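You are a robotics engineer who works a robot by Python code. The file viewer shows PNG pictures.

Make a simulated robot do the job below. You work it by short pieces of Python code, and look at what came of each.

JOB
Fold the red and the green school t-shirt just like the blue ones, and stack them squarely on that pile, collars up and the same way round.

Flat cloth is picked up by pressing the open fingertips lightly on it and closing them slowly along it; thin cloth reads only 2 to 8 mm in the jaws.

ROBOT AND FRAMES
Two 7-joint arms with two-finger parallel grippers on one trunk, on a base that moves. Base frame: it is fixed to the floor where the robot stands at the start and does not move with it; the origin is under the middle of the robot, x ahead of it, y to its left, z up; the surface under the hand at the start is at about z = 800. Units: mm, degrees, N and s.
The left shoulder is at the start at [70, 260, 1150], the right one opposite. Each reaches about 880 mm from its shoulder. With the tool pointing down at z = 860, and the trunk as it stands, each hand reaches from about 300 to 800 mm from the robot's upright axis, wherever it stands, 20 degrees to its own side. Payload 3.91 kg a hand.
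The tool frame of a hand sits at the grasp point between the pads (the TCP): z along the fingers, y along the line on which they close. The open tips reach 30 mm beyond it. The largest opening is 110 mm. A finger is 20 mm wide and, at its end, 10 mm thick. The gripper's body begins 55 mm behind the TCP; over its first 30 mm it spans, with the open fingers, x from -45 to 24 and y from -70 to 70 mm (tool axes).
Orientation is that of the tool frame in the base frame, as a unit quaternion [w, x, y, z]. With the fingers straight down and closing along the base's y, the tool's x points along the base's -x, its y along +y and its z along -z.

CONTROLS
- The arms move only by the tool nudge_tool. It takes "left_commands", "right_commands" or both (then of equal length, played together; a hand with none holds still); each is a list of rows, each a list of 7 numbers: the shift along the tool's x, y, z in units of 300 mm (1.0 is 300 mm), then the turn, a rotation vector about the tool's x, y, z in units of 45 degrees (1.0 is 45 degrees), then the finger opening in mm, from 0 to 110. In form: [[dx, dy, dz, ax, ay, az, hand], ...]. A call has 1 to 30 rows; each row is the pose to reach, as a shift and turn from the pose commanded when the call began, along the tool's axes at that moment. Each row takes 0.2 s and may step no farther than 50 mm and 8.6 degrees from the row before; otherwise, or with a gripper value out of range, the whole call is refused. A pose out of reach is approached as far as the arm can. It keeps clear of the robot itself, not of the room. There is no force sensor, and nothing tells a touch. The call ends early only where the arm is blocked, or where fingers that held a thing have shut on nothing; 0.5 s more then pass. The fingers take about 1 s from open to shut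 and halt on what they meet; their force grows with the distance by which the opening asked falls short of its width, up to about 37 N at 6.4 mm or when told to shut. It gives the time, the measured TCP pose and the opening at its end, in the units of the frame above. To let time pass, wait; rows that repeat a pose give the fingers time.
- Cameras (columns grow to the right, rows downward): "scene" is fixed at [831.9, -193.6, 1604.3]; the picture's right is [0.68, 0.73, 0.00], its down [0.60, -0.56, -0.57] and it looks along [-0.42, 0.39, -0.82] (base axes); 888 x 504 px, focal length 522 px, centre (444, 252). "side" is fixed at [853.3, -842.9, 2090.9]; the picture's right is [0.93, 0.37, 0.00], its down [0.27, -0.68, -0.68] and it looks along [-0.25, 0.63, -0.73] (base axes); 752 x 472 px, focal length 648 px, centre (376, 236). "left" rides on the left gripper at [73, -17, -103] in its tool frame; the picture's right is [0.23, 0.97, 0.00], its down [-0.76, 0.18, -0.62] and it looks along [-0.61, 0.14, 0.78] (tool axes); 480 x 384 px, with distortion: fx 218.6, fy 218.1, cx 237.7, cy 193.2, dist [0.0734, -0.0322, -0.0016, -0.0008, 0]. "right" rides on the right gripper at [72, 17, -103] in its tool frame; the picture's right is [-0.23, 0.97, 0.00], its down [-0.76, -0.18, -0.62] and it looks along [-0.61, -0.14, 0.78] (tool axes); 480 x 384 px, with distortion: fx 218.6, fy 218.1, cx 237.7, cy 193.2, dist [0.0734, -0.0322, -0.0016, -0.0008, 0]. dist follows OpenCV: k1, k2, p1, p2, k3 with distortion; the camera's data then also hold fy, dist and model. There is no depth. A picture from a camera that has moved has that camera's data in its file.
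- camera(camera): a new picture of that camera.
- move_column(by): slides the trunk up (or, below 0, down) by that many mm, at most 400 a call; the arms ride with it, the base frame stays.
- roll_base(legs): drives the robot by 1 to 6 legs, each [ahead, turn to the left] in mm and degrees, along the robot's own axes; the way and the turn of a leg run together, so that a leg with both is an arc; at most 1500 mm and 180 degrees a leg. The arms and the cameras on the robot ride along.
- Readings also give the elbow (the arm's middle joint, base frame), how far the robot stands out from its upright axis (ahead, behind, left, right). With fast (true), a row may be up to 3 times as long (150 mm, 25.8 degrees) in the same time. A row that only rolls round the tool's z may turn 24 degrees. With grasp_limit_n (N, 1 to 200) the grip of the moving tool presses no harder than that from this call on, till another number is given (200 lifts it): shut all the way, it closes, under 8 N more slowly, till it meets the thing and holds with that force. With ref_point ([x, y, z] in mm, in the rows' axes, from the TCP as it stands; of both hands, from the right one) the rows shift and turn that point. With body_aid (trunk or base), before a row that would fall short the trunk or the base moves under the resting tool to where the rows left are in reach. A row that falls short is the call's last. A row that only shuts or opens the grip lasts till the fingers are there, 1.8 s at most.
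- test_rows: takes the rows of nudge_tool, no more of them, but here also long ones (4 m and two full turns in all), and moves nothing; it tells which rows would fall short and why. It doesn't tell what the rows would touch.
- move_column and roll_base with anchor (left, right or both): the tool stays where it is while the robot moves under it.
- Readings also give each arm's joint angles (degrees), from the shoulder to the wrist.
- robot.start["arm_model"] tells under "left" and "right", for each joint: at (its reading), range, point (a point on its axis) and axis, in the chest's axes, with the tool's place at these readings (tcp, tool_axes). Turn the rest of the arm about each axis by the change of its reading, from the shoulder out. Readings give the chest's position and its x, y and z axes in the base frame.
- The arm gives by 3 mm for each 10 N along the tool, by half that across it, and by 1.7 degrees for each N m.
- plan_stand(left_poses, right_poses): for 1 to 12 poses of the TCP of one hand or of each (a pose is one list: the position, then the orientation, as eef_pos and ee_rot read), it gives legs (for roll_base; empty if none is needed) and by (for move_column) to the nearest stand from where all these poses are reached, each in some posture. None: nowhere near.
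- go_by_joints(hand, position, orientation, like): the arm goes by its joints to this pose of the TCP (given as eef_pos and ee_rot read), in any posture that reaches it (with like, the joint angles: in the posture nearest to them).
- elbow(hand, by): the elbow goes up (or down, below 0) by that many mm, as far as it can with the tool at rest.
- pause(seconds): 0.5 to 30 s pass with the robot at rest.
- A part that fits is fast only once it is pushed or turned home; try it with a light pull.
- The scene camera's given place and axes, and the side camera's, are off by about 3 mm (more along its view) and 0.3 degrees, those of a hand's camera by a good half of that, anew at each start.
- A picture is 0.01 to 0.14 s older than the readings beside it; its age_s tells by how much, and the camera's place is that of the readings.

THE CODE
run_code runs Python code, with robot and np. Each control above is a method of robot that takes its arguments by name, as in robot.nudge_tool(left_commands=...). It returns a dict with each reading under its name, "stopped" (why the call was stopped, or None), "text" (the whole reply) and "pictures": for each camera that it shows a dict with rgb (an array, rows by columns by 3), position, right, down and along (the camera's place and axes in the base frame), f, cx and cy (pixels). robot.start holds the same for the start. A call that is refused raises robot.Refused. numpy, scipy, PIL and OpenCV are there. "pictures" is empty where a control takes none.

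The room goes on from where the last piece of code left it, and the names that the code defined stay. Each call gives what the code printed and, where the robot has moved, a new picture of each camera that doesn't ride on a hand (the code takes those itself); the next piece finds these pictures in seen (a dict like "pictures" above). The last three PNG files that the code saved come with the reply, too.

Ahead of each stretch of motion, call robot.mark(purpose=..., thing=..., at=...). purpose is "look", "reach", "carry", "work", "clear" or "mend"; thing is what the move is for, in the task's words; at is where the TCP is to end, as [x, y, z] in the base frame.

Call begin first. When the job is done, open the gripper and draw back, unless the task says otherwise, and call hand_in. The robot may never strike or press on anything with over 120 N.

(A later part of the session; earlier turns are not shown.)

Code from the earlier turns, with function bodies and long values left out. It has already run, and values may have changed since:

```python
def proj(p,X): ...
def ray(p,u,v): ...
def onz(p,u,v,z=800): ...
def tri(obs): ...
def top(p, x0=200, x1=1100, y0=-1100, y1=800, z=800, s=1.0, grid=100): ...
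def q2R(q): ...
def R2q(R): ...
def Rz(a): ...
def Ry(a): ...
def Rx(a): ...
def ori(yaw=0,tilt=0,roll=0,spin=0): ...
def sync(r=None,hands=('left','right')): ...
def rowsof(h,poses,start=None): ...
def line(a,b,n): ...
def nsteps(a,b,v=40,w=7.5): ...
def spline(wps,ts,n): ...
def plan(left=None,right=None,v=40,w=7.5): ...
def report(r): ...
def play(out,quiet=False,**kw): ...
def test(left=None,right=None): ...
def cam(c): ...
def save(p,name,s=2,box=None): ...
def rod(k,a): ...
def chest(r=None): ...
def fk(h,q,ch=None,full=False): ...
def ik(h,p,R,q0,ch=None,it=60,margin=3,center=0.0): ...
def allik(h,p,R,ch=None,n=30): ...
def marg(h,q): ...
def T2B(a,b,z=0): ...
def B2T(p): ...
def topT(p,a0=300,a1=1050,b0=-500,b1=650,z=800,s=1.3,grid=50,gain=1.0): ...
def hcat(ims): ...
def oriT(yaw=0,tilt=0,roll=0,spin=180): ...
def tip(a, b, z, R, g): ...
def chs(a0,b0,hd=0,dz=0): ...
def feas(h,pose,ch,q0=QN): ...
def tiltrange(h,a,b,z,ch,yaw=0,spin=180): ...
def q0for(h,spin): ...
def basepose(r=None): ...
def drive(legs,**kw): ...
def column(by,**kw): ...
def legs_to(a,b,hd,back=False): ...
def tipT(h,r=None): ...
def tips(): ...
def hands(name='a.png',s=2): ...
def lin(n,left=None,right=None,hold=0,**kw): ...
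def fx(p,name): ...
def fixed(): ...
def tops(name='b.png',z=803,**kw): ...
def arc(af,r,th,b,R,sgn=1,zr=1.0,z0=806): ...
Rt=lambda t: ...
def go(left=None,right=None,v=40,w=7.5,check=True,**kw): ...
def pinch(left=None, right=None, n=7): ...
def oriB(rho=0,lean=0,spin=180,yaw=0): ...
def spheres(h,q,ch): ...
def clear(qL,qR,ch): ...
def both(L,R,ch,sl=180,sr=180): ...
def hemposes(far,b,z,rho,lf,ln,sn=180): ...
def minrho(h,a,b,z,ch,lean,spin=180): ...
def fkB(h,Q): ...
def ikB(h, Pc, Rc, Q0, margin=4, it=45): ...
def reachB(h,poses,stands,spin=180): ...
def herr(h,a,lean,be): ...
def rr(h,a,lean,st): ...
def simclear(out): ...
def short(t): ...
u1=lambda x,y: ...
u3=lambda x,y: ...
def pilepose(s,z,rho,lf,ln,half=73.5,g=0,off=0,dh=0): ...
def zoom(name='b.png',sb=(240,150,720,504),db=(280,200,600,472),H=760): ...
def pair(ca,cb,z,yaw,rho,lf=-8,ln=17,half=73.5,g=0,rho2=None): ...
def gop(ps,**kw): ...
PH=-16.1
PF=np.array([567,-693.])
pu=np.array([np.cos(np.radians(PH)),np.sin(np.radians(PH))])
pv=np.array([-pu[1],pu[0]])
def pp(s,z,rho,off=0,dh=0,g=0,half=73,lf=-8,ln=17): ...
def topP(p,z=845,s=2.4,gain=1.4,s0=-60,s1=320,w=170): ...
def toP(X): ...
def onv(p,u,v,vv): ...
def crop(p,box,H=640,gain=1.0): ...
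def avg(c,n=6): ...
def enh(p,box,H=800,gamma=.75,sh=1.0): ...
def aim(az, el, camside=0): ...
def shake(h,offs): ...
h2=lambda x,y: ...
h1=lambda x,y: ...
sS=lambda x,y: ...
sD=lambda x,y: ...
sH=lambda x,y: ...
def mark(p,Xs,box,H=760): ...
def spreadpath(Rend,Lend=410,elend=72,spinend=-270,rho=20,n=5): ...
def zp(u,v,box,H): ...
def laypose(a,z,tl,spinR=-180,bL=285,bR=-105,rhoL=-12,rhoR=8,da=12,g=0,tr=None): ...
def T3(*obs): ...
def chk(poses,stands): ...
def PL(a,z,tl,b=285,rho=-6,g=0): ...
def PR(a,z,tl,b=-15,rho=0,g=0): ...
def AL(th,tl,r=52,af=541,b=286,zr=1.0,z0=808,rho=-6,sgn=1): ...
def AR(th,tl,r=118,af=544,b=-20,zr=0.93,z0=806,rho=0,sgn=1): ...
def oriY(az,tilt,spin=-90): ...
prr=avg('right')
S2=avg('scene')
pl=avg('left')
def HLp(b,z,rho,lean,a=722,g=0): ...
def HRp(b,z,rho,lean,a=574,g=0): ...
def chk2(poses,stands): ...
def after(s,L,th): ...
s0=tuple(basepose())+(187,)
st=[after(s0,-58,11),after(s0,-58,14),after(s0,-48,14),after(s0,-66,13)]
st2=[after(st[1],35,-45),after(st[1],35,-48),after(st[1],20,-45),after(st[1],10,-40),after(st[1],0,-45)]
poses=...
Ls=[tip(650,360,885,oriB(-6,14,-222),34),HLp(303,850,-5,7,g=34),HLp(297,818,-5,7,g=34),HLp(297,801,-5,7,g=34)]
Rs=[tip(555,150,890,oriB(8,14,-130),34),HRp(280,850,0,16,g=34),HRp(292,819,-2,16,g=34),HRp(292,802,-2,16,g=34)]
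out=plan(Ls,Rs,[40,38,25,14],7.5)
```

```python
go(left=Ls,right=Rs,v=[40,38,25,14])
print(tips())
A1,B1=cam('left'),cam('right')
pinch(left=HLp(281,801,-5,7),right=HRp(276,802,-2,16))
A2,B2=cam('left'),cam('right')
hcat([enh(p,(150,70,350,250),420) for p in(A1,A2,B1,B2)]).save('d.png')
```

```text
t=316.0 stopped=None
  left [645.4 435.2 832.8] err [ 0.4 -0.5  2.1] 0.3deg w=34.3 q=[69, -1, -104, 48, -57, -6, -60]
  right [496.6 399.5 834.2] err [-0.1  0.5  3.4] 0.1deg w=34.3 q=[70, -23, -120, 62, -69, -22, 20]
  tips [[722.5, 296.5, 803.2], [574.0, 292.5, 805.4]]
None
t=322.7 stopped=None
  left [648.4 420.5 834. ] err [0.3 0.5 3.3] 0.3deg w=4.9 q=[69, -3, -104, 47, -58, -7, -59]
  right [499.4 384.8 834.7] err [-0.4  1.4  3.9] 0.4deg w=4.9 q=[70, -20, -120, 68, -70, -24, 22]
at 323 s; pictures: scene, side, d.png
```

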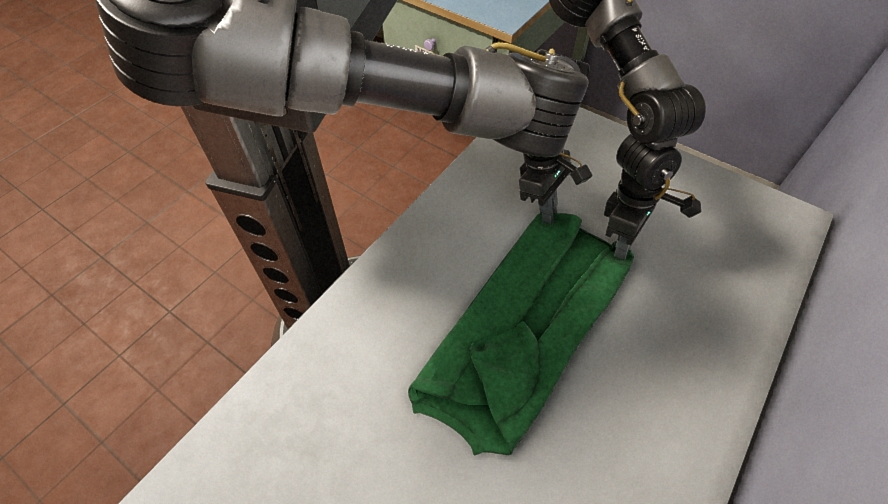

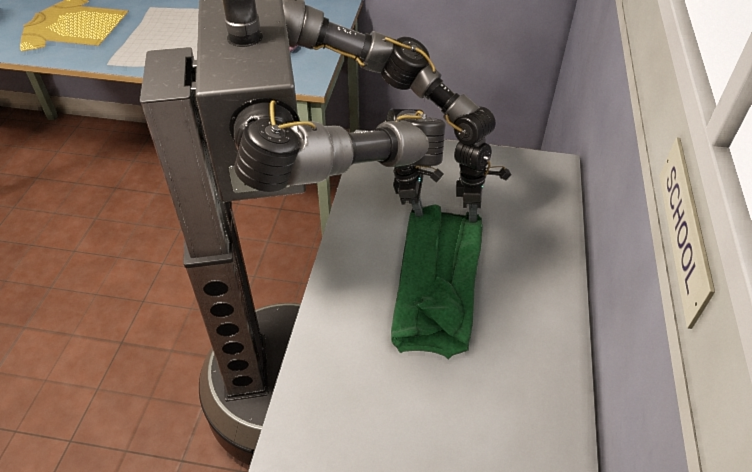

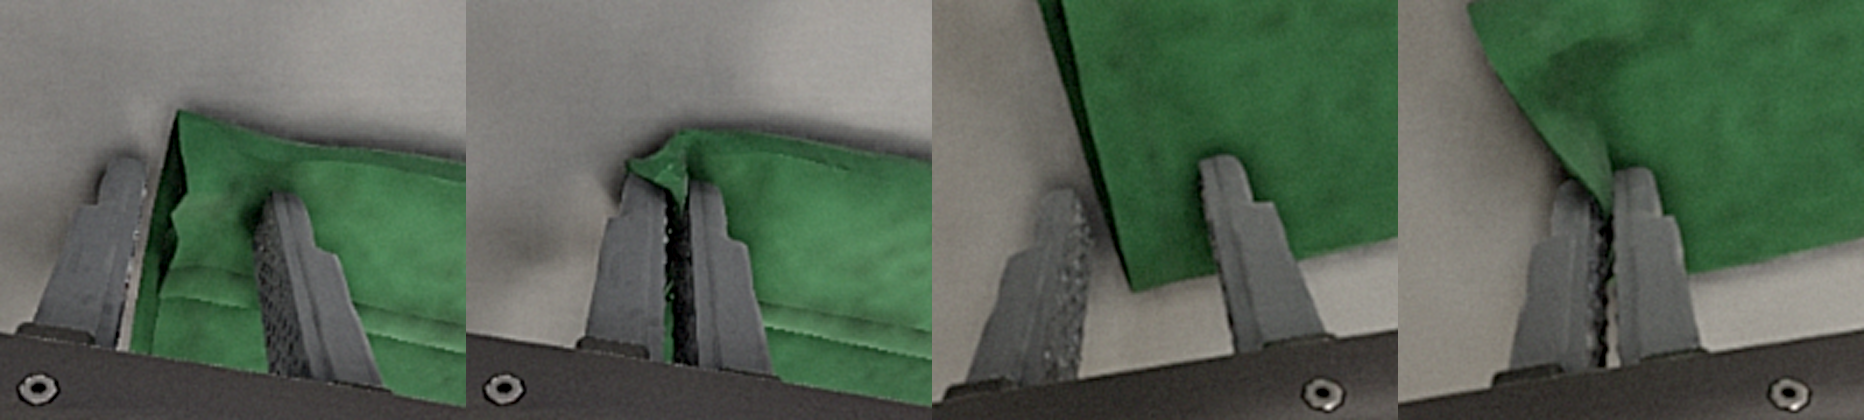

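```python
Ls=[HLp(272,850,-5,8),HLp(228,920,-4,9),HLp(152,965,-2,10)];Rs=[HRp(268,850,4,17),HRp(225,920,15,18),HRp(150,965,26,19)]
out=plan(Ls,Rs,30,7.5);simclear(out)
robot.mark(purpose='work',thing='fold the hem of the green t-shirt up to the collar',at=list(HLp(-120,826,12,14)[0]))
go(left=Ls,right=Rs,v=30)
s1=tuple(basepose())+(187,)
st2=[after(s1,30,-45),after(s1,20,-44),after(s1,25,-42)];print(np.round(st2))
poses={'mid':(HLp(152,965,-2,10),HRp(152,965,26,19)),'end':(HLp(-122,826,12,14),HRp(-122,826,28,21)),'away':(HLp(-160,835,12,14,g=30),HRp(-160,835,28,21,g=30))}
chk2(poses,st2)
S,D=zoom('b.png',sb=(380,100,700,480),db=(340,130,540,380))
```

```text
clearance arms 29 chest 97 ik err 0
t=325.6 stopped=None
  left [672.9 293.4 994. ] err [ 0.5  1.7 -0.5] 0.4deg w=4.2 q=[85, -13, -99, 64, -73, -8, -33]
  right [526.4 246.9 990.4] err [ 0.5  0.5 -0.1] 0.2deg w=3.8 q=[90, 7, -120, 135, -69, -53, 59]
[[208.  71. -25. 187.]
 [198.  72. -24. 187.]
 [203.  72. -22. 187.]]
mid [(14, 6, 52, 97), (14, 7, 52, 99), (15, 8, 52, 101)]
end [(5, 39, 33, 99), (4, 39, 33, 94), (4, 39, 33, 86)]
away [(8, 38, 33, 64), (8, 39, 33, 65), (6, 38, 33, 63)]
at 326 s; pictures: scene, side, b.png
```

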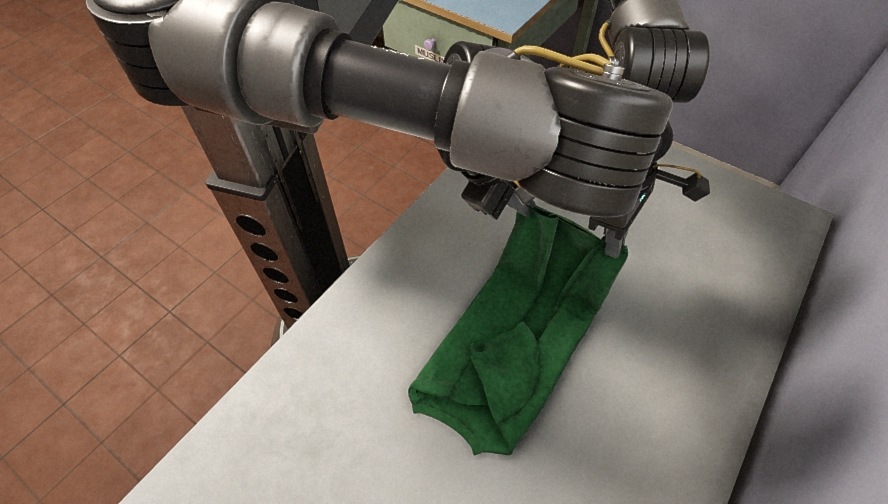

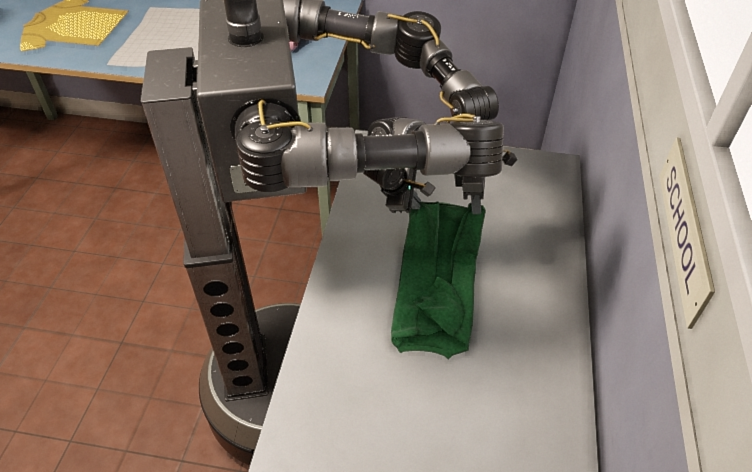

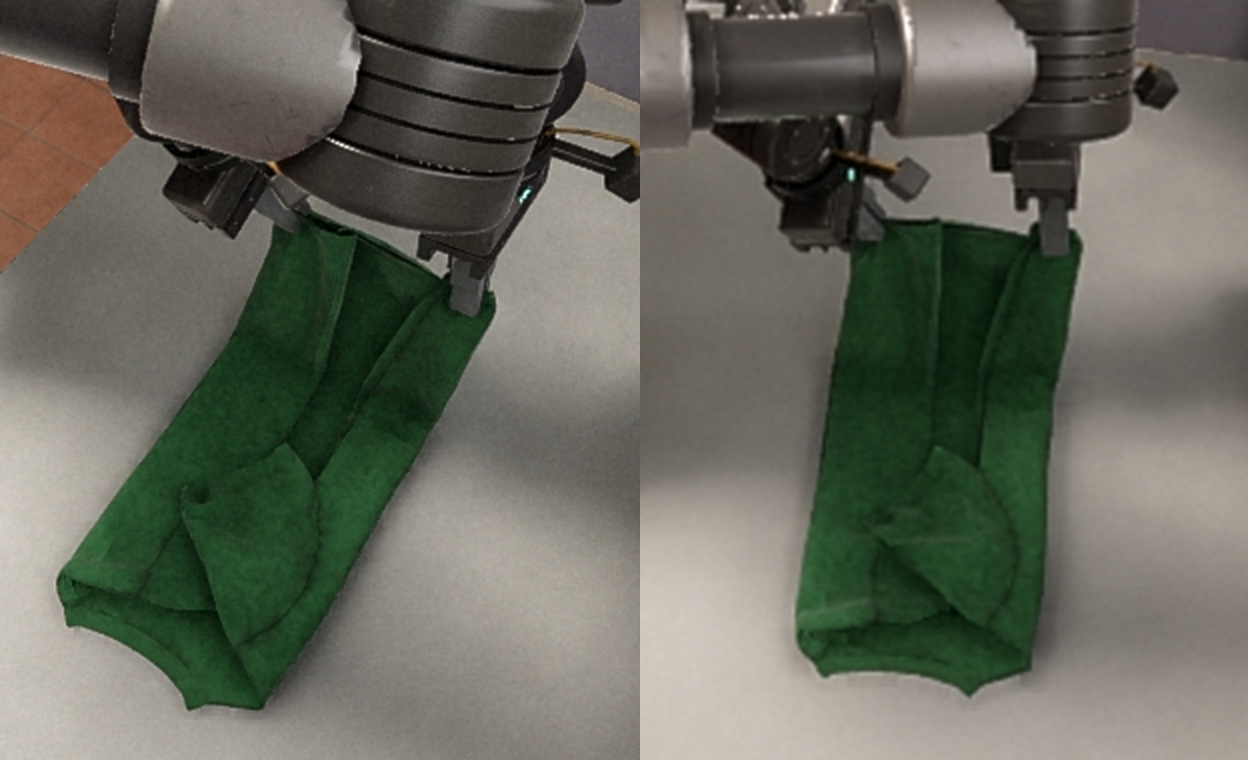

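```python
drive([[32,-47]],anchor='both')
print(tips())
Ls=[HLp(55,975,3,12,a=723),HLp(-45,925,8,13,a=724),HLp(-100,865,11,14,a=724),HLp(-119,828,12,14,a=724)]
Rs=[HRp(52,975,27,20,a=575),HRp(-49,925,28,21,a=576),HRp(-105,865,28,21,a=576),HRp(-124,830,28,21,a=576)]
out=plan(Ls,Rs,30,7.5);simclear(out)
go(left=Ls,right=Rs,v=[32,32,28,20])
prr=avg('right');S=avg('scene');D=avg('side');pl=avg('left')
hcat([enh(pl,(0,0,480,300),560),enh(prr,(0,0,480,300),560)]).save('a.png')
hcat([topT(D,480,820,-230,160,z=815,s=2.2,gain=1.35),topT(S,480,820,-230,160,z=815,s=2.2,gain=1.35)]).save('b.png')
```

```text
t=333.2 stopped=None
  left [673.2 292.7 993.9] err [0. 0. 0.] 0.0deg w=4.2 q=[81, 49, -97, 130, -84, -23, 18]
  right [527.1 246.7 990.5] err [0. 0. 0.] 0.0deg w=3.8 q=[82, -22, -108, 102, -51, -31, 2]
  base [206.9  63.5 -27.2] [191.4, 105.8, 1336.7]
  tips [[723.0, 152.9, 964.4], [575.1, 150.1, 965.0]]
None
  clearance arms 35 chest 104 ik err 0
t=336.3 stopped=None
  left [727.1  19.7 857.3] err [-0.2  0.6  0.8] 0.3deg w=4.2 q=[78, -11, -126, 59, -70, -6, 11]
  right [580.7 -22.8 854.4] err [-0.5 -0.1 -0.3] 0.3deg w=3.8 q=[68, 22, -118, 104, -20, -24, -50]
at 339 s; pictures: scene, side, a.png, b.png
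```

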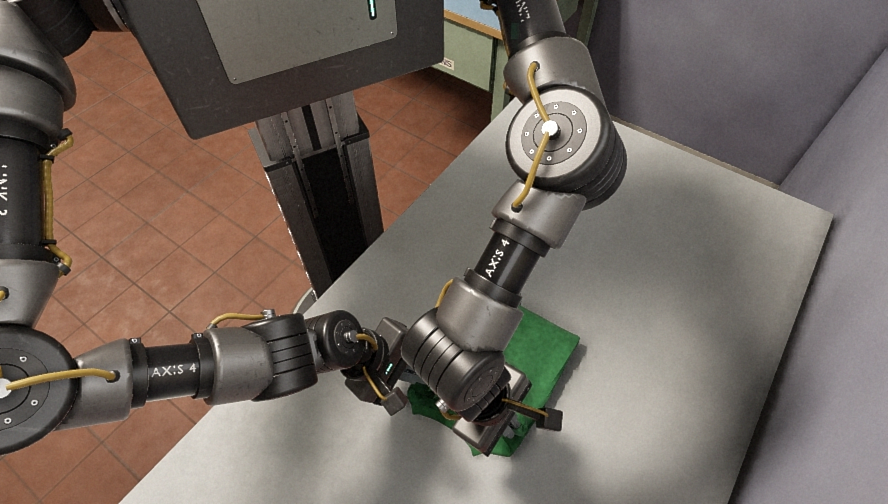

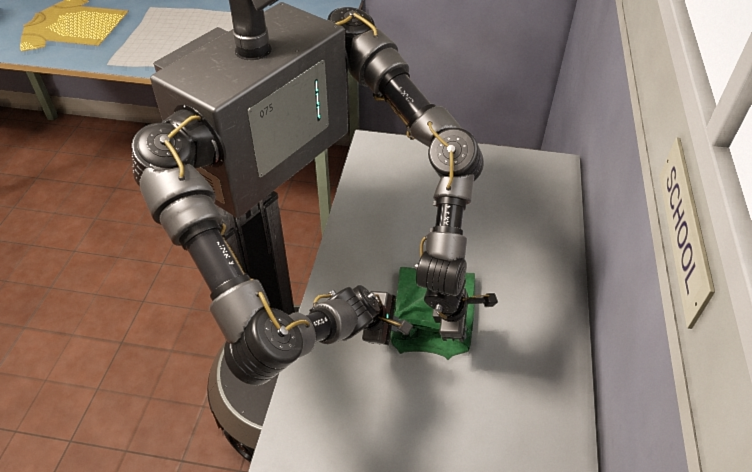

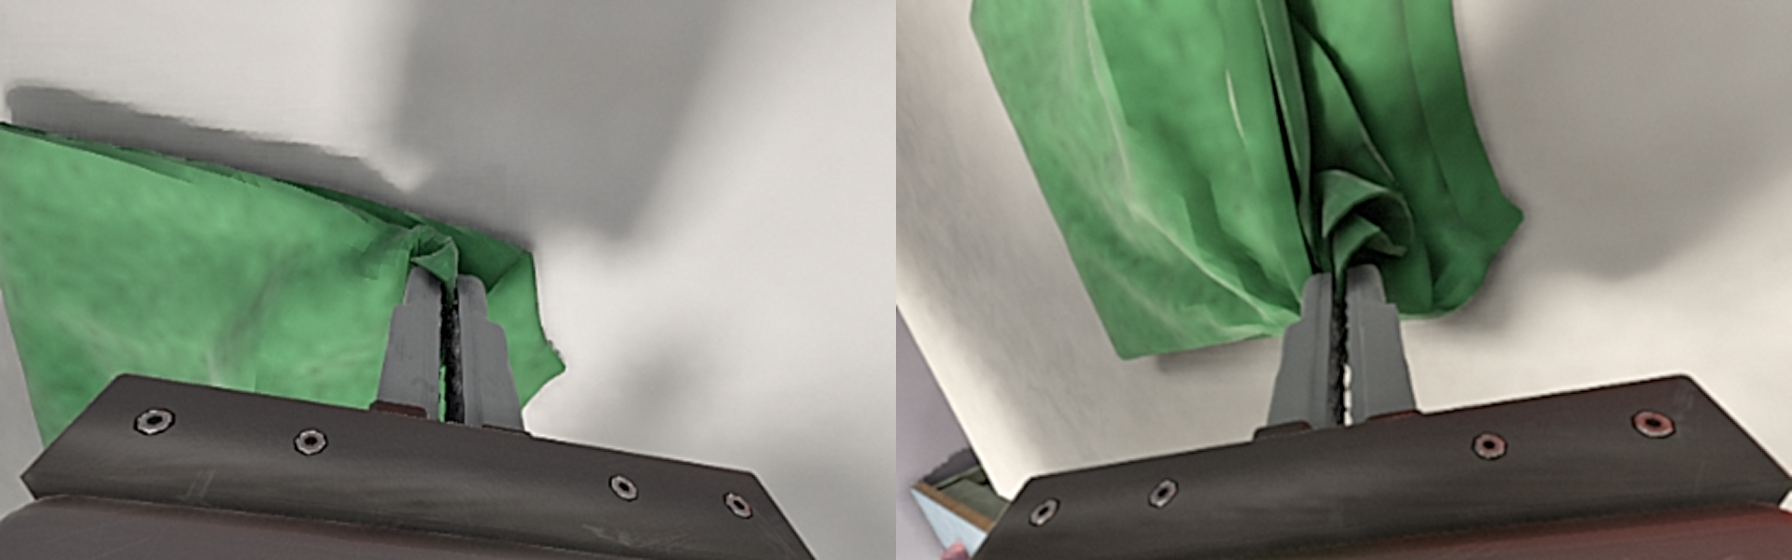

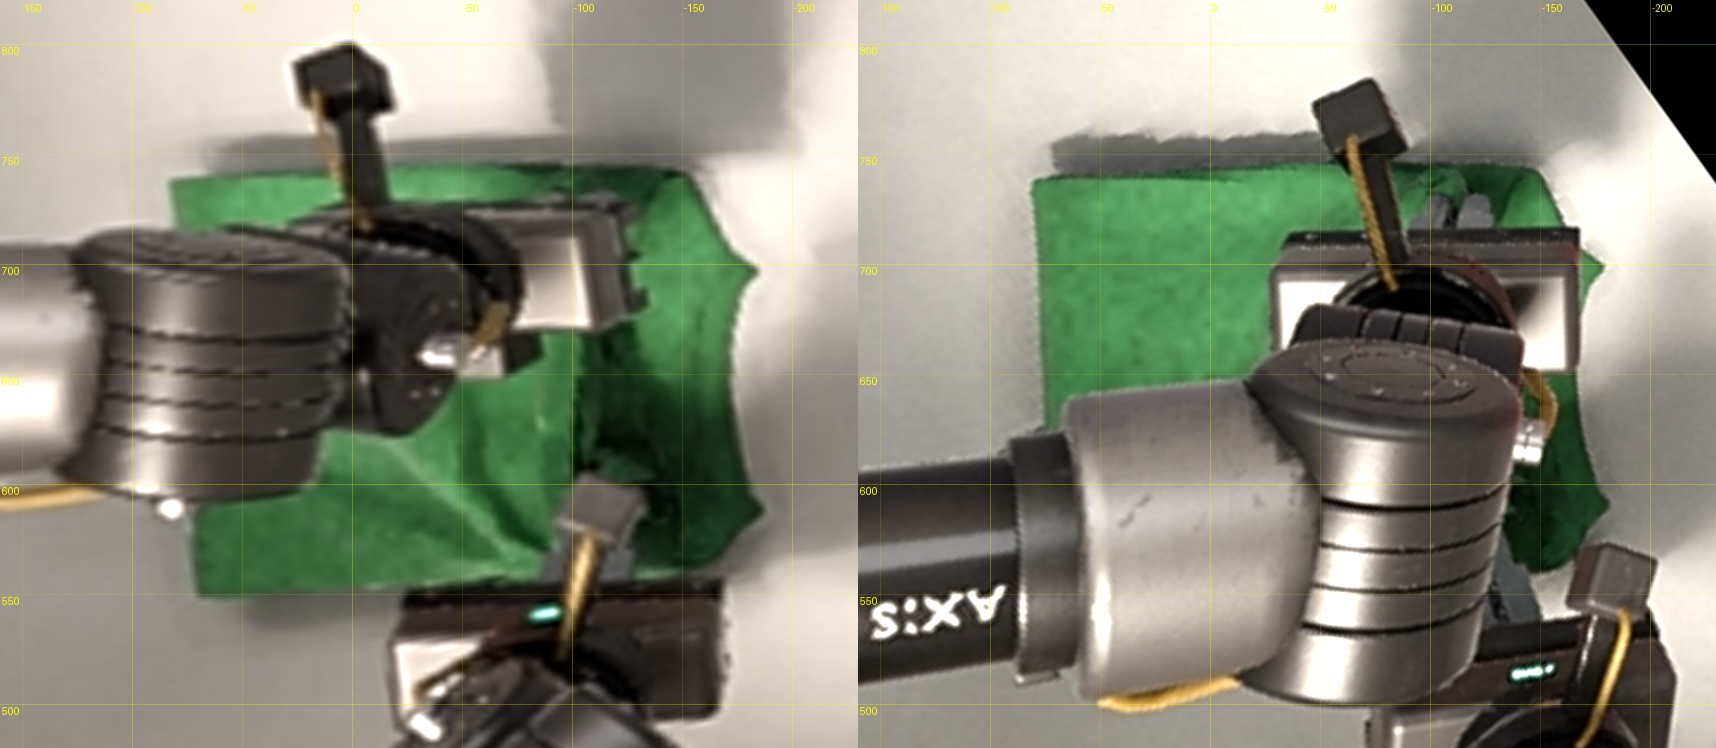

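```python
go(left=[HLp(-139,826,12,14,a=724)],right=[HRp(-132,828,28,21,a=576)],v=15)
S0=avg('scene',3);D0=avg('side',3)
robot.mark(purpose='clear',thing='hem of the green t-shirt',at=list(HLp(-120,940,4,12)[0]))
lin(2,left=HLp(-140,830,12,14,a=724,g=28),right=HRp(-133,833,28,21,a=576,g=28),hold=1)
Ls=[HLp(-158,838,11,14,a=724,g=28),HLp(-160,880,8,13,a=724,g=32),HLp(-100,950,2,11,a=724,g=40)]
Rs=[HRp(-158,842,28,21,a=576,g=28),HRp(-168,885,26,20,a=574,g=32),HRp(-130,955,22,19,a=566,g=40)]
out=plan(Ls,Rs,25,7.5);simclear(out)
go(left=Ls,right=Rs,v=[20,30,35])
prr=avg('right');S=avg('scene');D=avg('side');pl=avg('left')
hcat([enh(pl,(0,0,480,300),560),enh(prr,(0,0,480,300),560)]).save('a.png')
hcat([topT(prr,500,800,-230,130,z=818,s=2.4,gain=1.2),topT(pl,500,800,-230,130,z=818,s=2.4,gain=1.2)]).save('b.png')
```

```text
t=340.0 stopped=None
  left [ 7.309e+02 -8.000e-01  8.552e+02] err [-0.4 -0.3  0.7] 0.3deg w=4.5 q=[76, -15, -127, 51, -70, -3, 8]
  right [582.3 -30.8 853.1] err [-0.5 -0.2  0.4] 0.2deg w=3.8 q=[68, 22, -118, 103, -20, -23, -51]
t=340.9 stopped=None
  left [731.6  -1.9 858.9] err [ 0.1 -0.4  0.4] 0.2deg w=28.3 q=[77, -15, -126, 51, -70, -3, 8]
  right [583.1 -31.6 857.9] err [ 0.1 -0.1  0.2] 0.3deg w=28.0 q=[68, 23, -118, 104, -20, -23, -50]
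  clearance arms 33 chest 100 ik err 0
t=343.4 stopped=None
  left [723.5  44.7 979.5] err [-0.6  1.8  0.1] 0.3deg w=40.2 q=[92, 5, -115, 91, -71, -7, 23]
  right [572.2 -26.2 982. ] err [-0.9  1.7  0.7] 0.2deg w=40.2 q=[86, 19, -115, 122, -40, -26, -24]
at 343 s; pictures: scene, side, a.png, b.png
```

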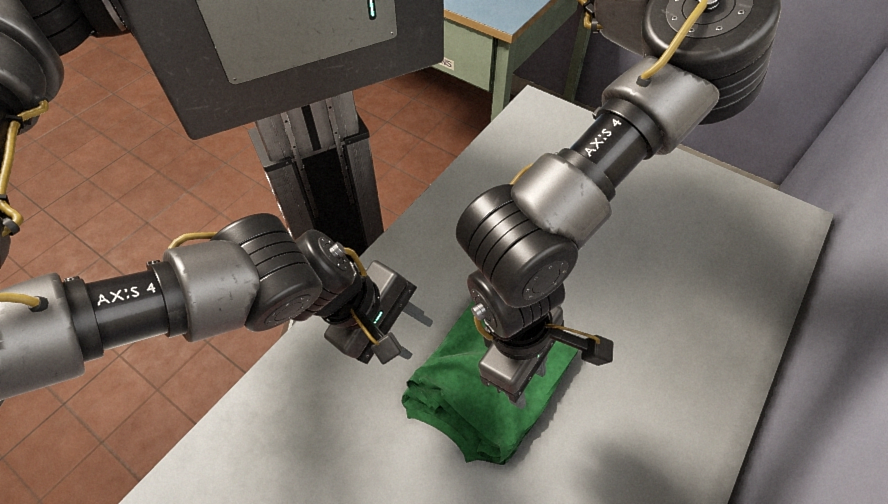

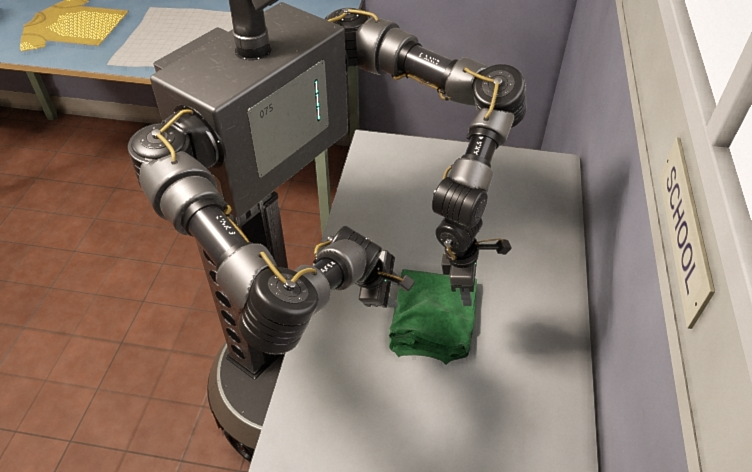

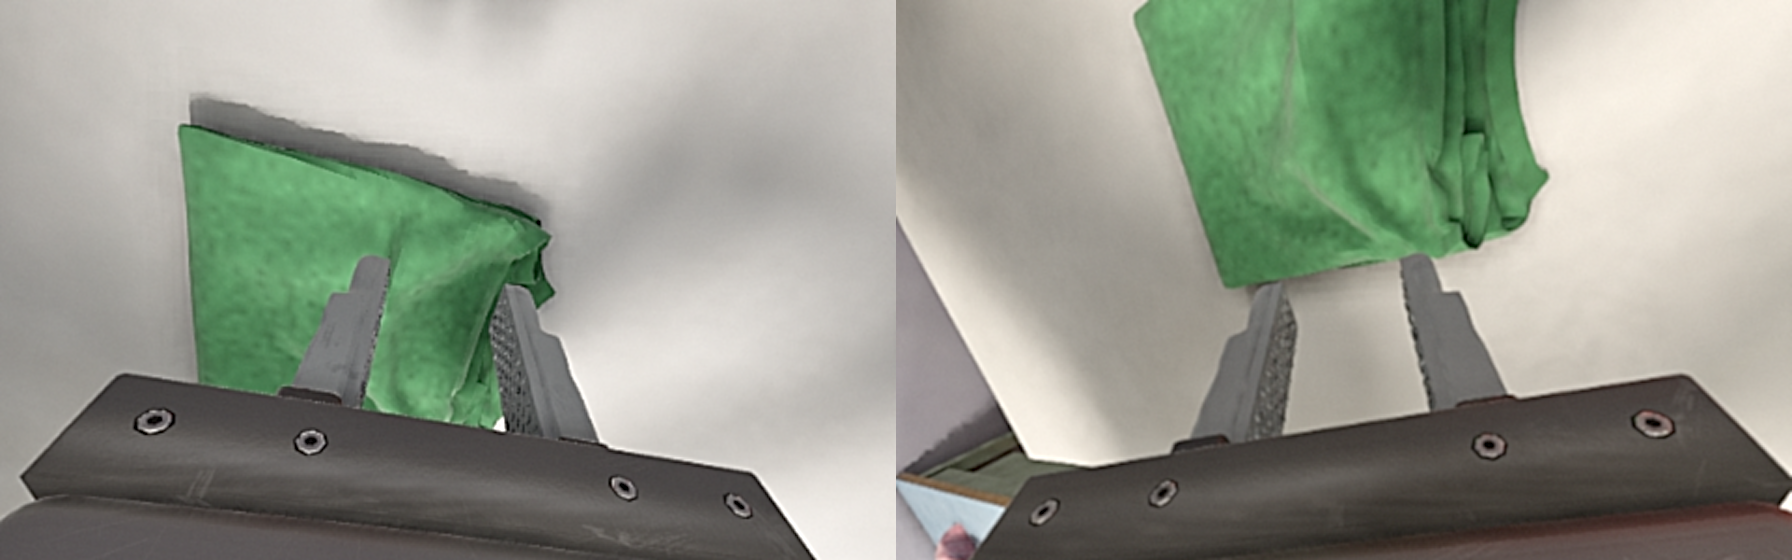

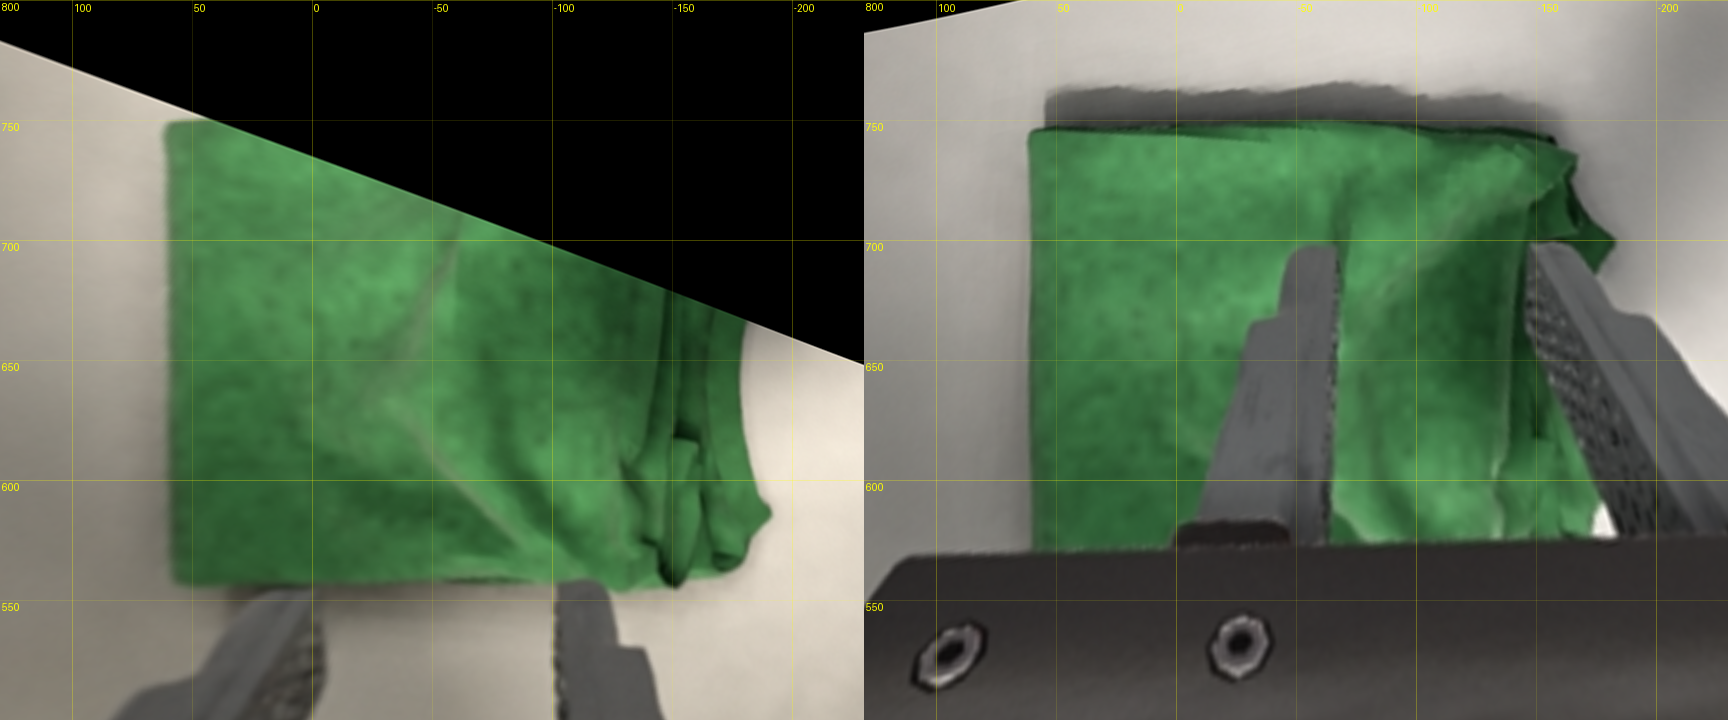

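```python
bs=(390,320,600,480);bd=(378,262,492,372)
hcat([enh(S,bs,760,gamma=.7),enh(D,bd,760,gamma=.7)]).save('a.png')
hcat([topT(D,500,800,-230,130,z=803,s=2.4,gain=1.2),topT(S,500,800,-230,130,z=803,s=2.4,gain=1.2)]).save('b.png')
print(PF,PH)
```

```text
[ 567. -693.] -16.1
at 343 s; pictures: a.png, b.png
```

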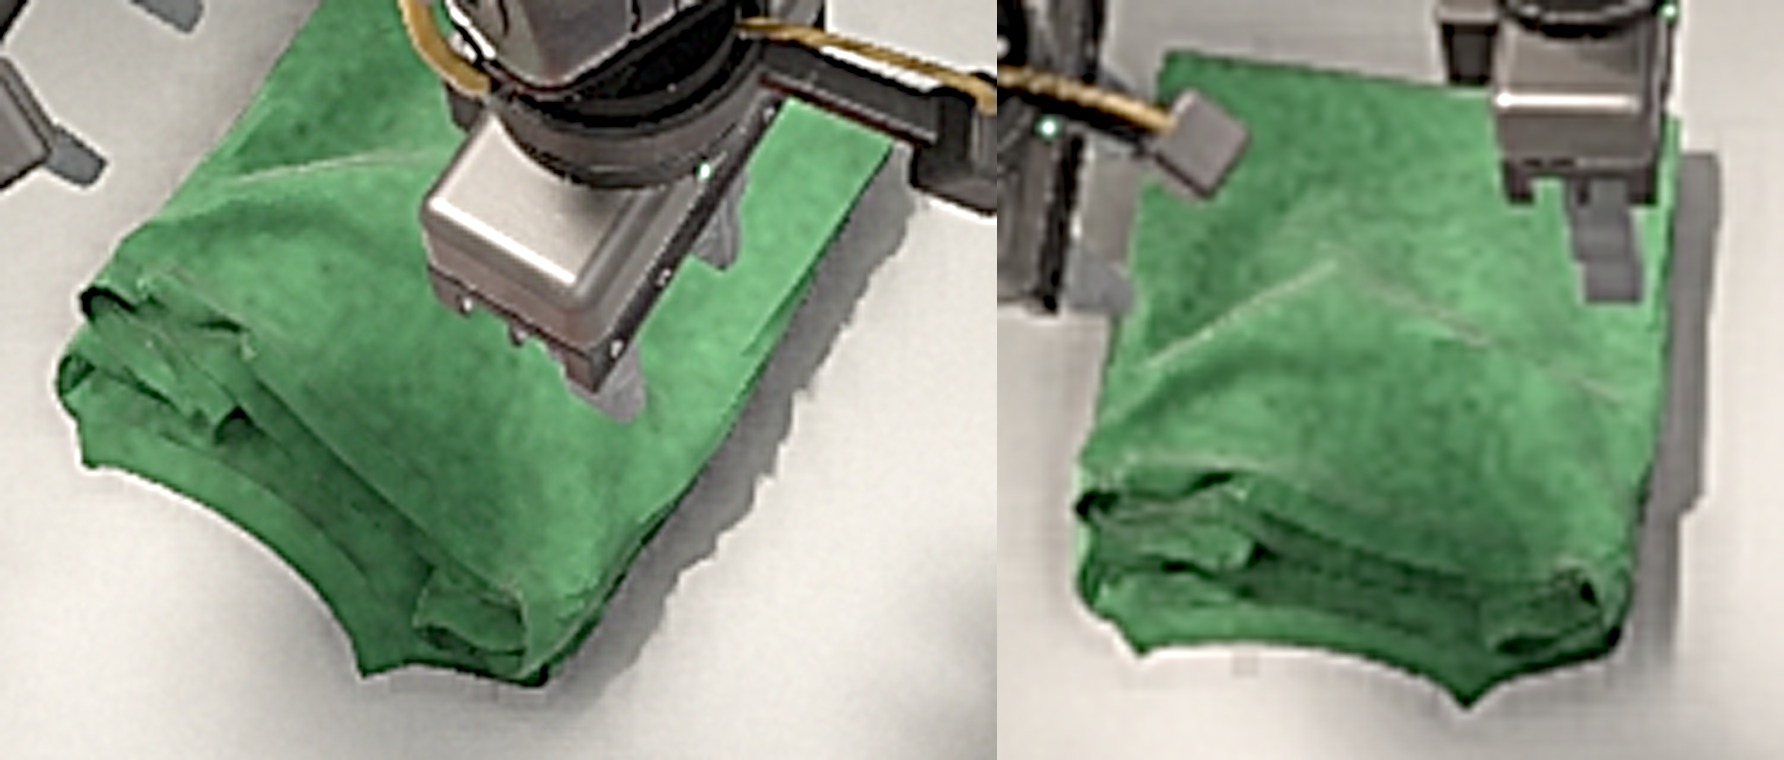

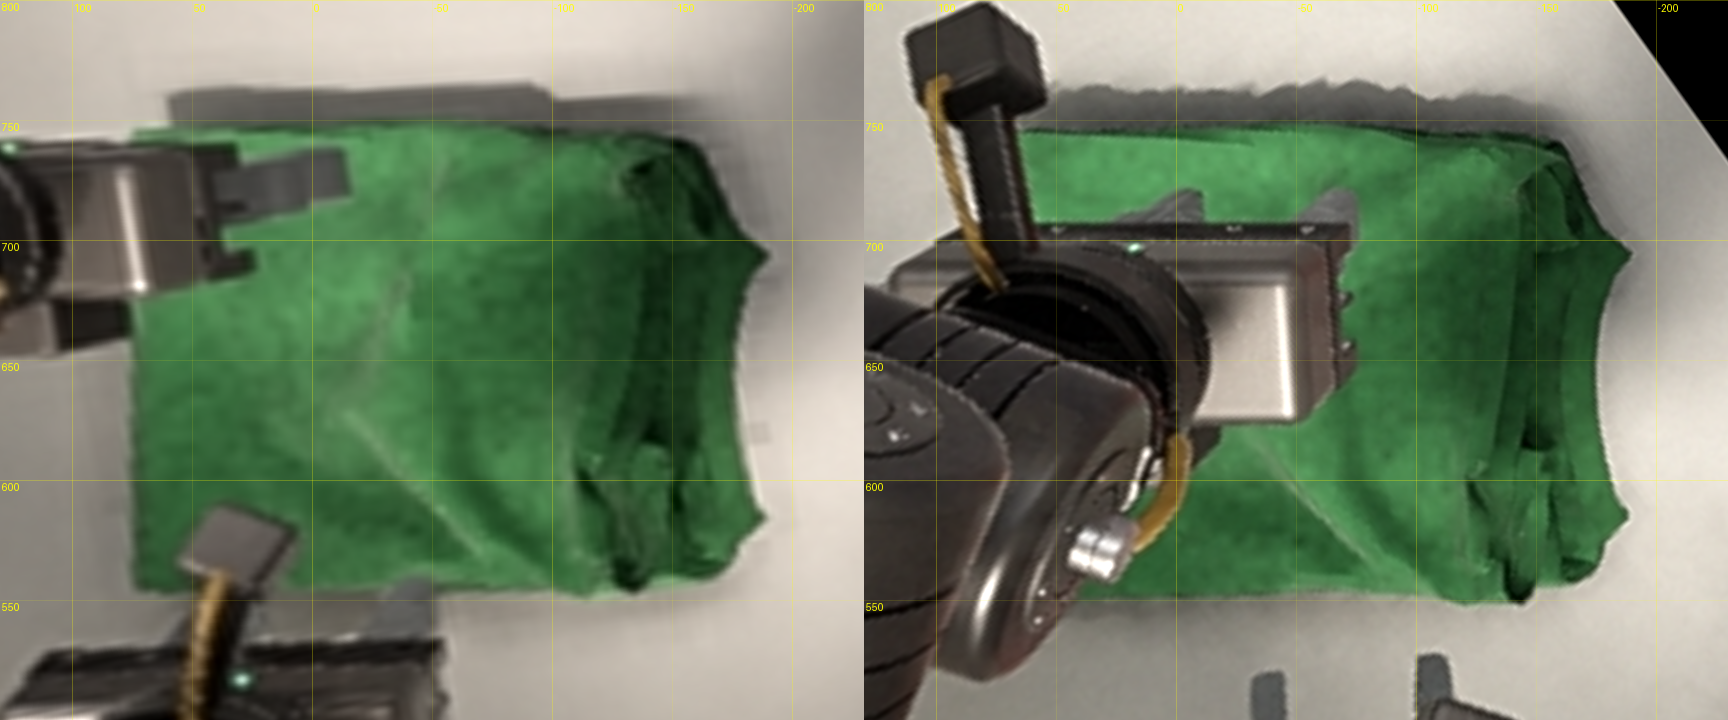

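```python
def pairM(ca,cb,z,yaw,rho,lf=-8,ln=17,half=73.5,g=0,rho2=None,dzn=0):
    # mirrored pair: right hand is the far one; returns (left,right)
    v=np.array([np.cos(np.radians(yaw)),np.sin(np.radians(yaw))]);c=np.array([ca,cb],float)
    return tip(*(c-half*v),z+dzn,oriB(rho if rho2 is None else rho2,ln,180,yaw),g),tip(*(c+half*v),z,oriB(rho,lf,180,yaw),g)
def ppM(s,z,rho,off=0,dh=0,g=0,half=73,lf=-8,ln=17):
    c=PF+s*pu+off*pv;return pairM(c[0],c[1],z,PH-90+dh,-rho,lf,ln,half,g)
s1=tuple(basepose())+(187,)
st=[after(s1,0,22),after(s1,30,22),after(s1,60,22),after(s1,30,32),after(s1,60,32),after(s1,50,12),after(s1,80,26)];print(np.round(st))
poses={'pinch':pairM(651,44,807,0,-9,rho2=-12,g=44),'closed':pairM(651,24,804,0,-9,rho2=-12),'lift1':pairM(651,0,900,0,-9,rho2=-12),'lift2':pairM(651,-40,1000,0,-8,rho2=-12),'lift3':pairM(651,-40,1090,-15,-5)}
chk2(poses,st)
```

```text
[[207.  63.  -5. 187.]
 [236.  55.  -5. 187.]
 [264.  47.  -5. 187.]
 [236.  58.   5. 187.]
 [265.  52.   5. 187.]
 [253.  45. -15. 187.]
 [284.  44.  -1. 187.]]
pinch [(17, 3, 62, 64), (15, -13, 58, 81), (12, -5, 61, 82), (16, 11, 62, 94), (14, 12, 62, 93), (10, -66, 60, 70), (11, 8, 62, 98)]
closed [(17, -16, 56, 89), (14, 3, 61, 81), (12, 4, 62, 89), (16, 12, 62, 86), (13, 13, 62, 85), (10, -57, 65, 67), (10, 11, 62, 92)]
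lift1 [(14, 9, 62, 112), (12, 10, 62, 114), (7, 11, 62, 86), (8, 14, 62, 107), (5, 15, 62, 85), (9, -22, 34, 89), (3, 14, 62, 69)]
lift2 [(8, 14, 63, 110), (5, 15, 63, 105), (3, 16, 63, 82), (3, 16, 62, 103), (-14, 16, 56, 85), (5, 4, 42, 92), (-14, 17, 54, 73)]
lift3 [(12, 16, 61, 97), (10, 18, 61, 91), (7, 19, 61, 83), (4, 17, 61, 86), (3, 18, 61, 83), (3, 12, 61, 65), (3, 19, 61, 69)]
at 343 s; pictures: none, as the robot has not moved
```

```python
st=[after(s1,0,30),after(s1,0,36),after(s1,15,32),after(s1,-15,32),after(s1,15,28)];print(np.round(st))
poses={'pinch':pairM(651,44,807,0,-9,rho2=-12,g=44),'closed':pairM(651,24,804,0,-9,rho2=-12),'lift1':pairM(651,-5,900,0,-9,rho2=-12),'lift2':pairM(651,-30,1000,0,-8,rho2=-12),'lift3':pairM(651,-20,1090,-15,-5),
 'y45':pairM(655,30,1110,-45,-2),'y75':pairM(660,70,1115,-75,4),'y88':pairM(660,80,1115,-88,8)}
def bothM(L,R,ch,yaw):
    o=[]
    for h,x in(('left',L),('right',R)):
        q0=q0for(h,180+yaw);o.append(feas(h,x,ch,q0))
    return (o[0][0],o[1][0])+clear(o[0][1],o[1][1],ch)
for (nm,(L,R)),y in zip(poses.items(),[0,0,0,0,-15,-45,-75,-88]): print(nm,[bothM(L,R,chs(*s),y) for s in st])
stp=[(137,-614,-13,187),(150,-600,-13,187),(161,-580,-16,187),(161,-531,-19,187),(140,-570,-16,187)]
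for s,z,rho in[(200,1115,-10),(285,1100,-14),(285,1065,-15),(185,1022,-20),(85,932,-33),(25,876,-42),(-5,880,-42)]:
    L,R=ppM(s,z,rho);print(s,z,[bothM(L,R,chs(*x),-90) for x in stp])
```

```text
[[207.  63.   3. 187.]
 [207.  63.   9. 187.]
 [221.  61.   5. 187.]
 [192.  66.   5. 187.]
 [221.  60.   1. 187.]]
pinch [(18, 10, 62, 98), (18, 12, 62, 86), (17, 11, 62, 94), (19, 10, 62, 94), (17, 7, 62, 95)]
closed [(17, 10, 62, 90), (18, 13, 62, 75), (17, 12, 62, 86), (18, 10, 62, 84), (16, 10, 62, 94)]
lift1 [(11, 13, 62, 110), (8, 14, 62, 104), (9, 14, 62, 107), (11, 13, 62, 109), (11, 13, 62, 111)]
lift2 [(5, 15, 63, 106), (3, 15, 63, 104), (3, 15, 63, 104), (5, 14, 63, 107), (5, 15, 63, 106)]
lift3 [(10, 17, 61, 95), (6, 16, 61, 91), (8, 17, 61, 92), (9, 16, 61, 96), (10, 17, 61, 94)]
y45 [(15, 19, 61, 128), (21, 18, 61, 121), (14, 19, 61, 124), (20, 19, 61, 127), (10, 20, 61, 128)]
y75 [(18, 21, 61, 151), (24, 20, 61, 145), (17, 21, 61, 152), (23, 21, 61, 151), (13, 22, 61, 146)]
y88 [(20, 21, 61, 146), (25, 15, 61, 151), (19, 16, 61, 147), (24, 20, 61, 151), (15, 21, 61, 140)]
200 1115 [(25, 19, 60, 139), (25, 19, 60, 143), (25, 19, 60, 142), (24, 19, 60, 143), (25, 19, 60, 140)]
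285 1100 [(30, 17, 60, 132), (29, 18, 60, 138), (28, 18, 60, 135), (27, 18, 60, 132), (29, 18, 60, 129)]
285 1065 [(31, 18, 60, 135), (30, 18, 60, 141), (29, 19, 60, 139), (29, 18, 60, 136), (30, 18, 60, 133)]
185 1022 [(29, 20, 60, 153), (28, 20, 60, 157), (27, 21, 60, 156), (27, 21, 60, 159), (28, 21, 60, 156)]
85 932 [(30, 16, 60, 147), (30, 15, 60, 150), (28, 17, 60, 151), (28, 21, 60, 158), (32, 19, 60, 155)]
25 876 [(10, 3, 60, 117), (13, 3, 60, 114), (7, 3, 60, 121), (17, 26, 60, 148), (17, 29, 60, 140)]
-5 880 [(3, -10, 54, 103), (3, -14, 61, 108), (-5, -11, 59, 110), (18, 22, 60, 139), (3, 3, 60, 114)]
at 343 s; pictures: none, as the robot has not moved
```

```python
L0,R0_=pairM(651,44,807,0,-9,rho2=-12,g=44,dzn=2)
robot.mark(purpose='reach',thing='folded green t-shirt',at=list(R0_[0]))
drive([[0,31]])
print(tips())
Lp,Rp=pairM(651,50,870,0,-9,rho2=-12,g=44)
Ls=[tip(635,165,925,oriB(-10,15,-170),44),Lp];Rs=[tip(690,5,930,oriB(0,4,-170),44),Rp]
out=plan(Ls,Rs,35,7.5);print(simclear(out).T)
print(robot.test_rows(**{h+'_commands':rowsof(h,out[h]) for h in out})['text'])
S,D=avg('scene'),avg('side')
hcat([topT(D,500,800,-230,130,z=815,s=2.4,gain=1.2),topT(S,500,800,-230,130,z=815,s=2.4,gain=1.2)]).save('b.png')
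```

```text
t=345.5 stopped=None
  left [681.4 322.5 979.4] err [0. 0. 0.] 0.0deg w=40.2 q=[92, 5, -115, 91, -72, -8, 24]
  right [586.6 185.6 982.3] err [0. 0. 0.] 0.0deg w=40.2 q=[86, 19, -115, 122, -40, -27, -24]
  base [205.5  65.3   3.3] [191.6, 104.5, 1337.5]
  tips [[736.1, 185.3, 950.0], [614.8, 80.1, 956.0]]
None
  clearance arms 36 chest 116 ik err 0
[[ 73  47  36  39  48  57  73  63  62]
 [146 151 154 153 148 144 137 128 116]
 [  0   0   0   0   0   0   0   0   0]]
every row is in reach
at 345 s; pictures: scene, side, b.png
```

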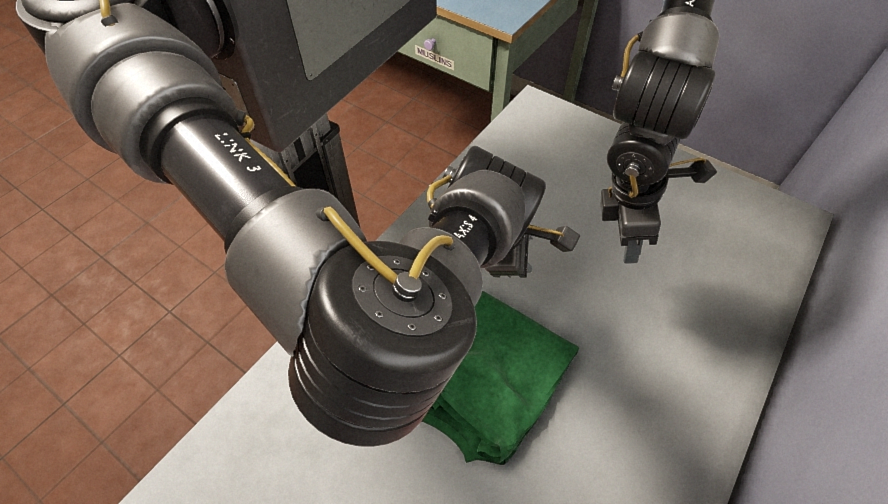

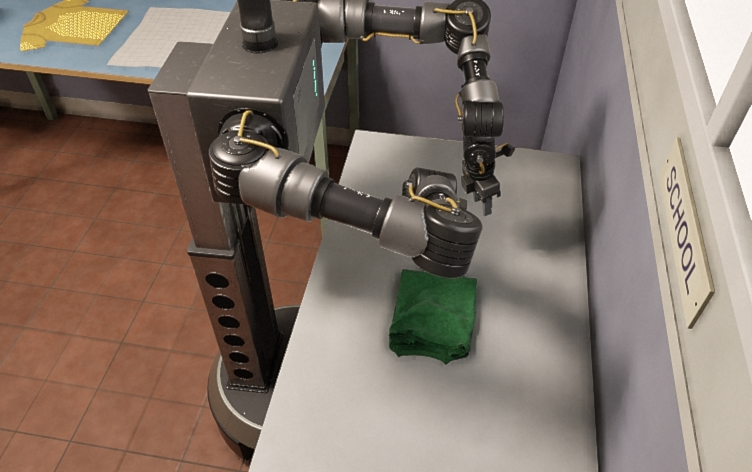

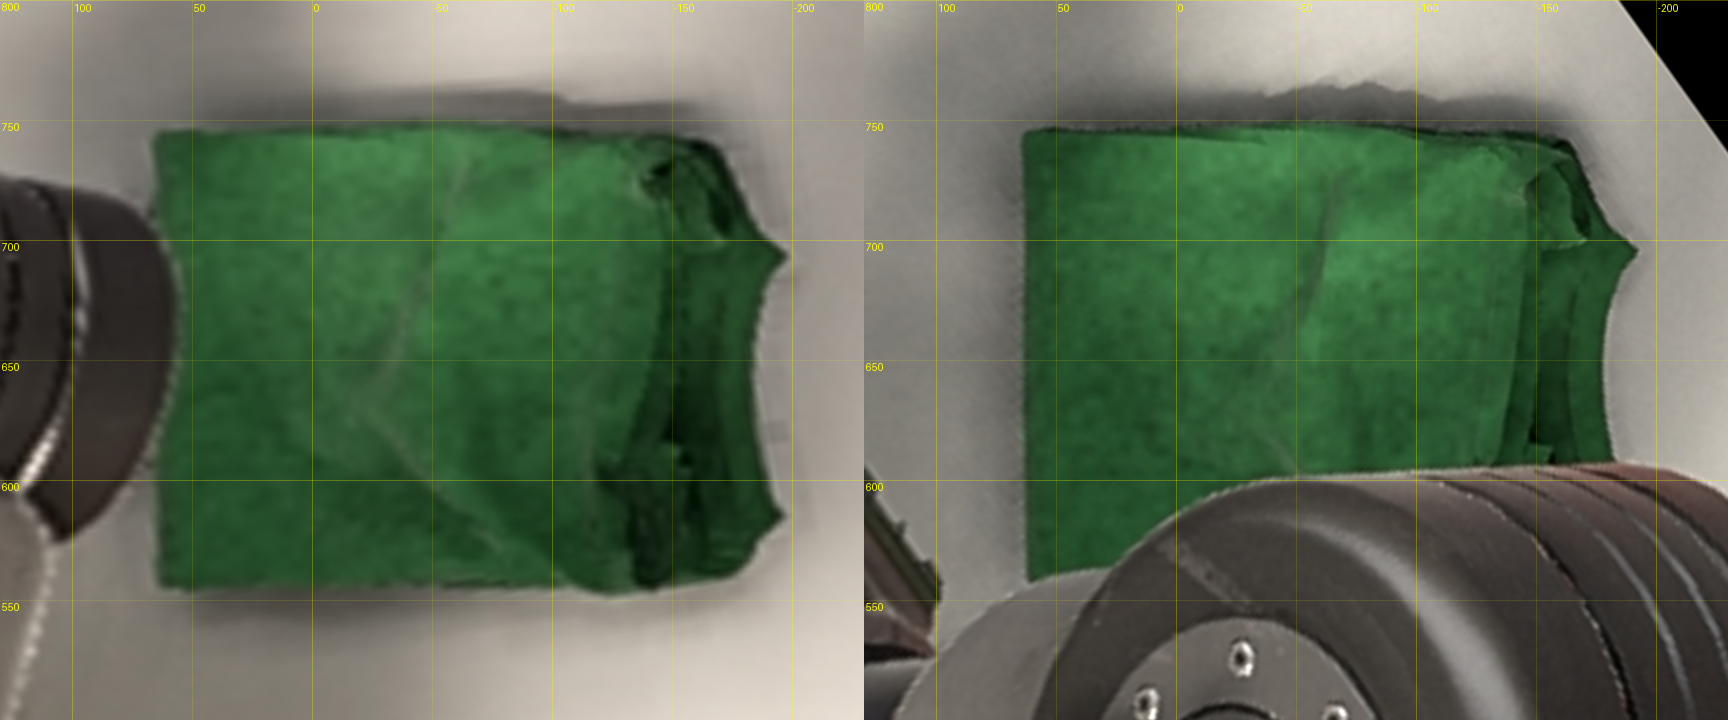

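```python
L1,R1=pairM(651,46,832,0,-9,rho2=-12,g=44,dzn=2)
L0,R0_=pairM(651,44.5,806.5,0,-9,rho2=-12,g=44,dzn=2)
Ls=[tip(635,180,925,oriB(-10,15,-168),44),Lp,L1,L0];Rs=[tip(685,-5,930,oriB(0,4,-168),44),Rp,R1,R0_]
out=plan(Ls,Rs,[35,35,25,14],7.5);simclear(out)
go(left=Ls,right=Rs,v=[35,35,25,14])
print(tips())
A1,B1=cam('left'),cam('right')
Lc,Rc=pairM(651,26,803,0,-9,rho2=-12,g=0,dzn=1.5)
pinch(left=Lc,right=Rc,n=8)
print(tips())
A2,B2=cam('left'),cam('right')
hcat([enh(p,(140,60,360,260),420) for p in(A1,A2,B1,B2)]).save('d.png')
```

```text
clearance arms 54 chest 101 ik err 0
t=349.0 stopped=None
  left [548.8 161.2 837. ] err [ 1.3 -0.7  0.4] 0.1deg w=43.4 q=[70, -5, -123, 101, -52, -44, 8]
  right [705.9 190.7 836. ] err [ 1.3 -1.5  0.2] 0.2deg w=43.4 q=[75, -13, -129, 46, -65, 17, -21]
  tips [[578.6, 43.6, 808.9], [725.4, 42.7, 806.7]]
None
t=351.2 stopped=None
  left [551.5 142.5 836.1] err [ 0.3 -1.2  3.5] 0.5deg w=8.0 q=[69, -7, -122, 98, -53, -44, 9]
  right [708.2 174.4 836.4] err [-0.   0.3  4.1] 0.3deg w=8.0 q=[76, -10, -128, 50, -65, 14, -20]
  tips [[577.8, 24.6, 808.1], [724.6, 26.3, 807.1]]
None
at 351 s; pictures: scene, side, d.png
```

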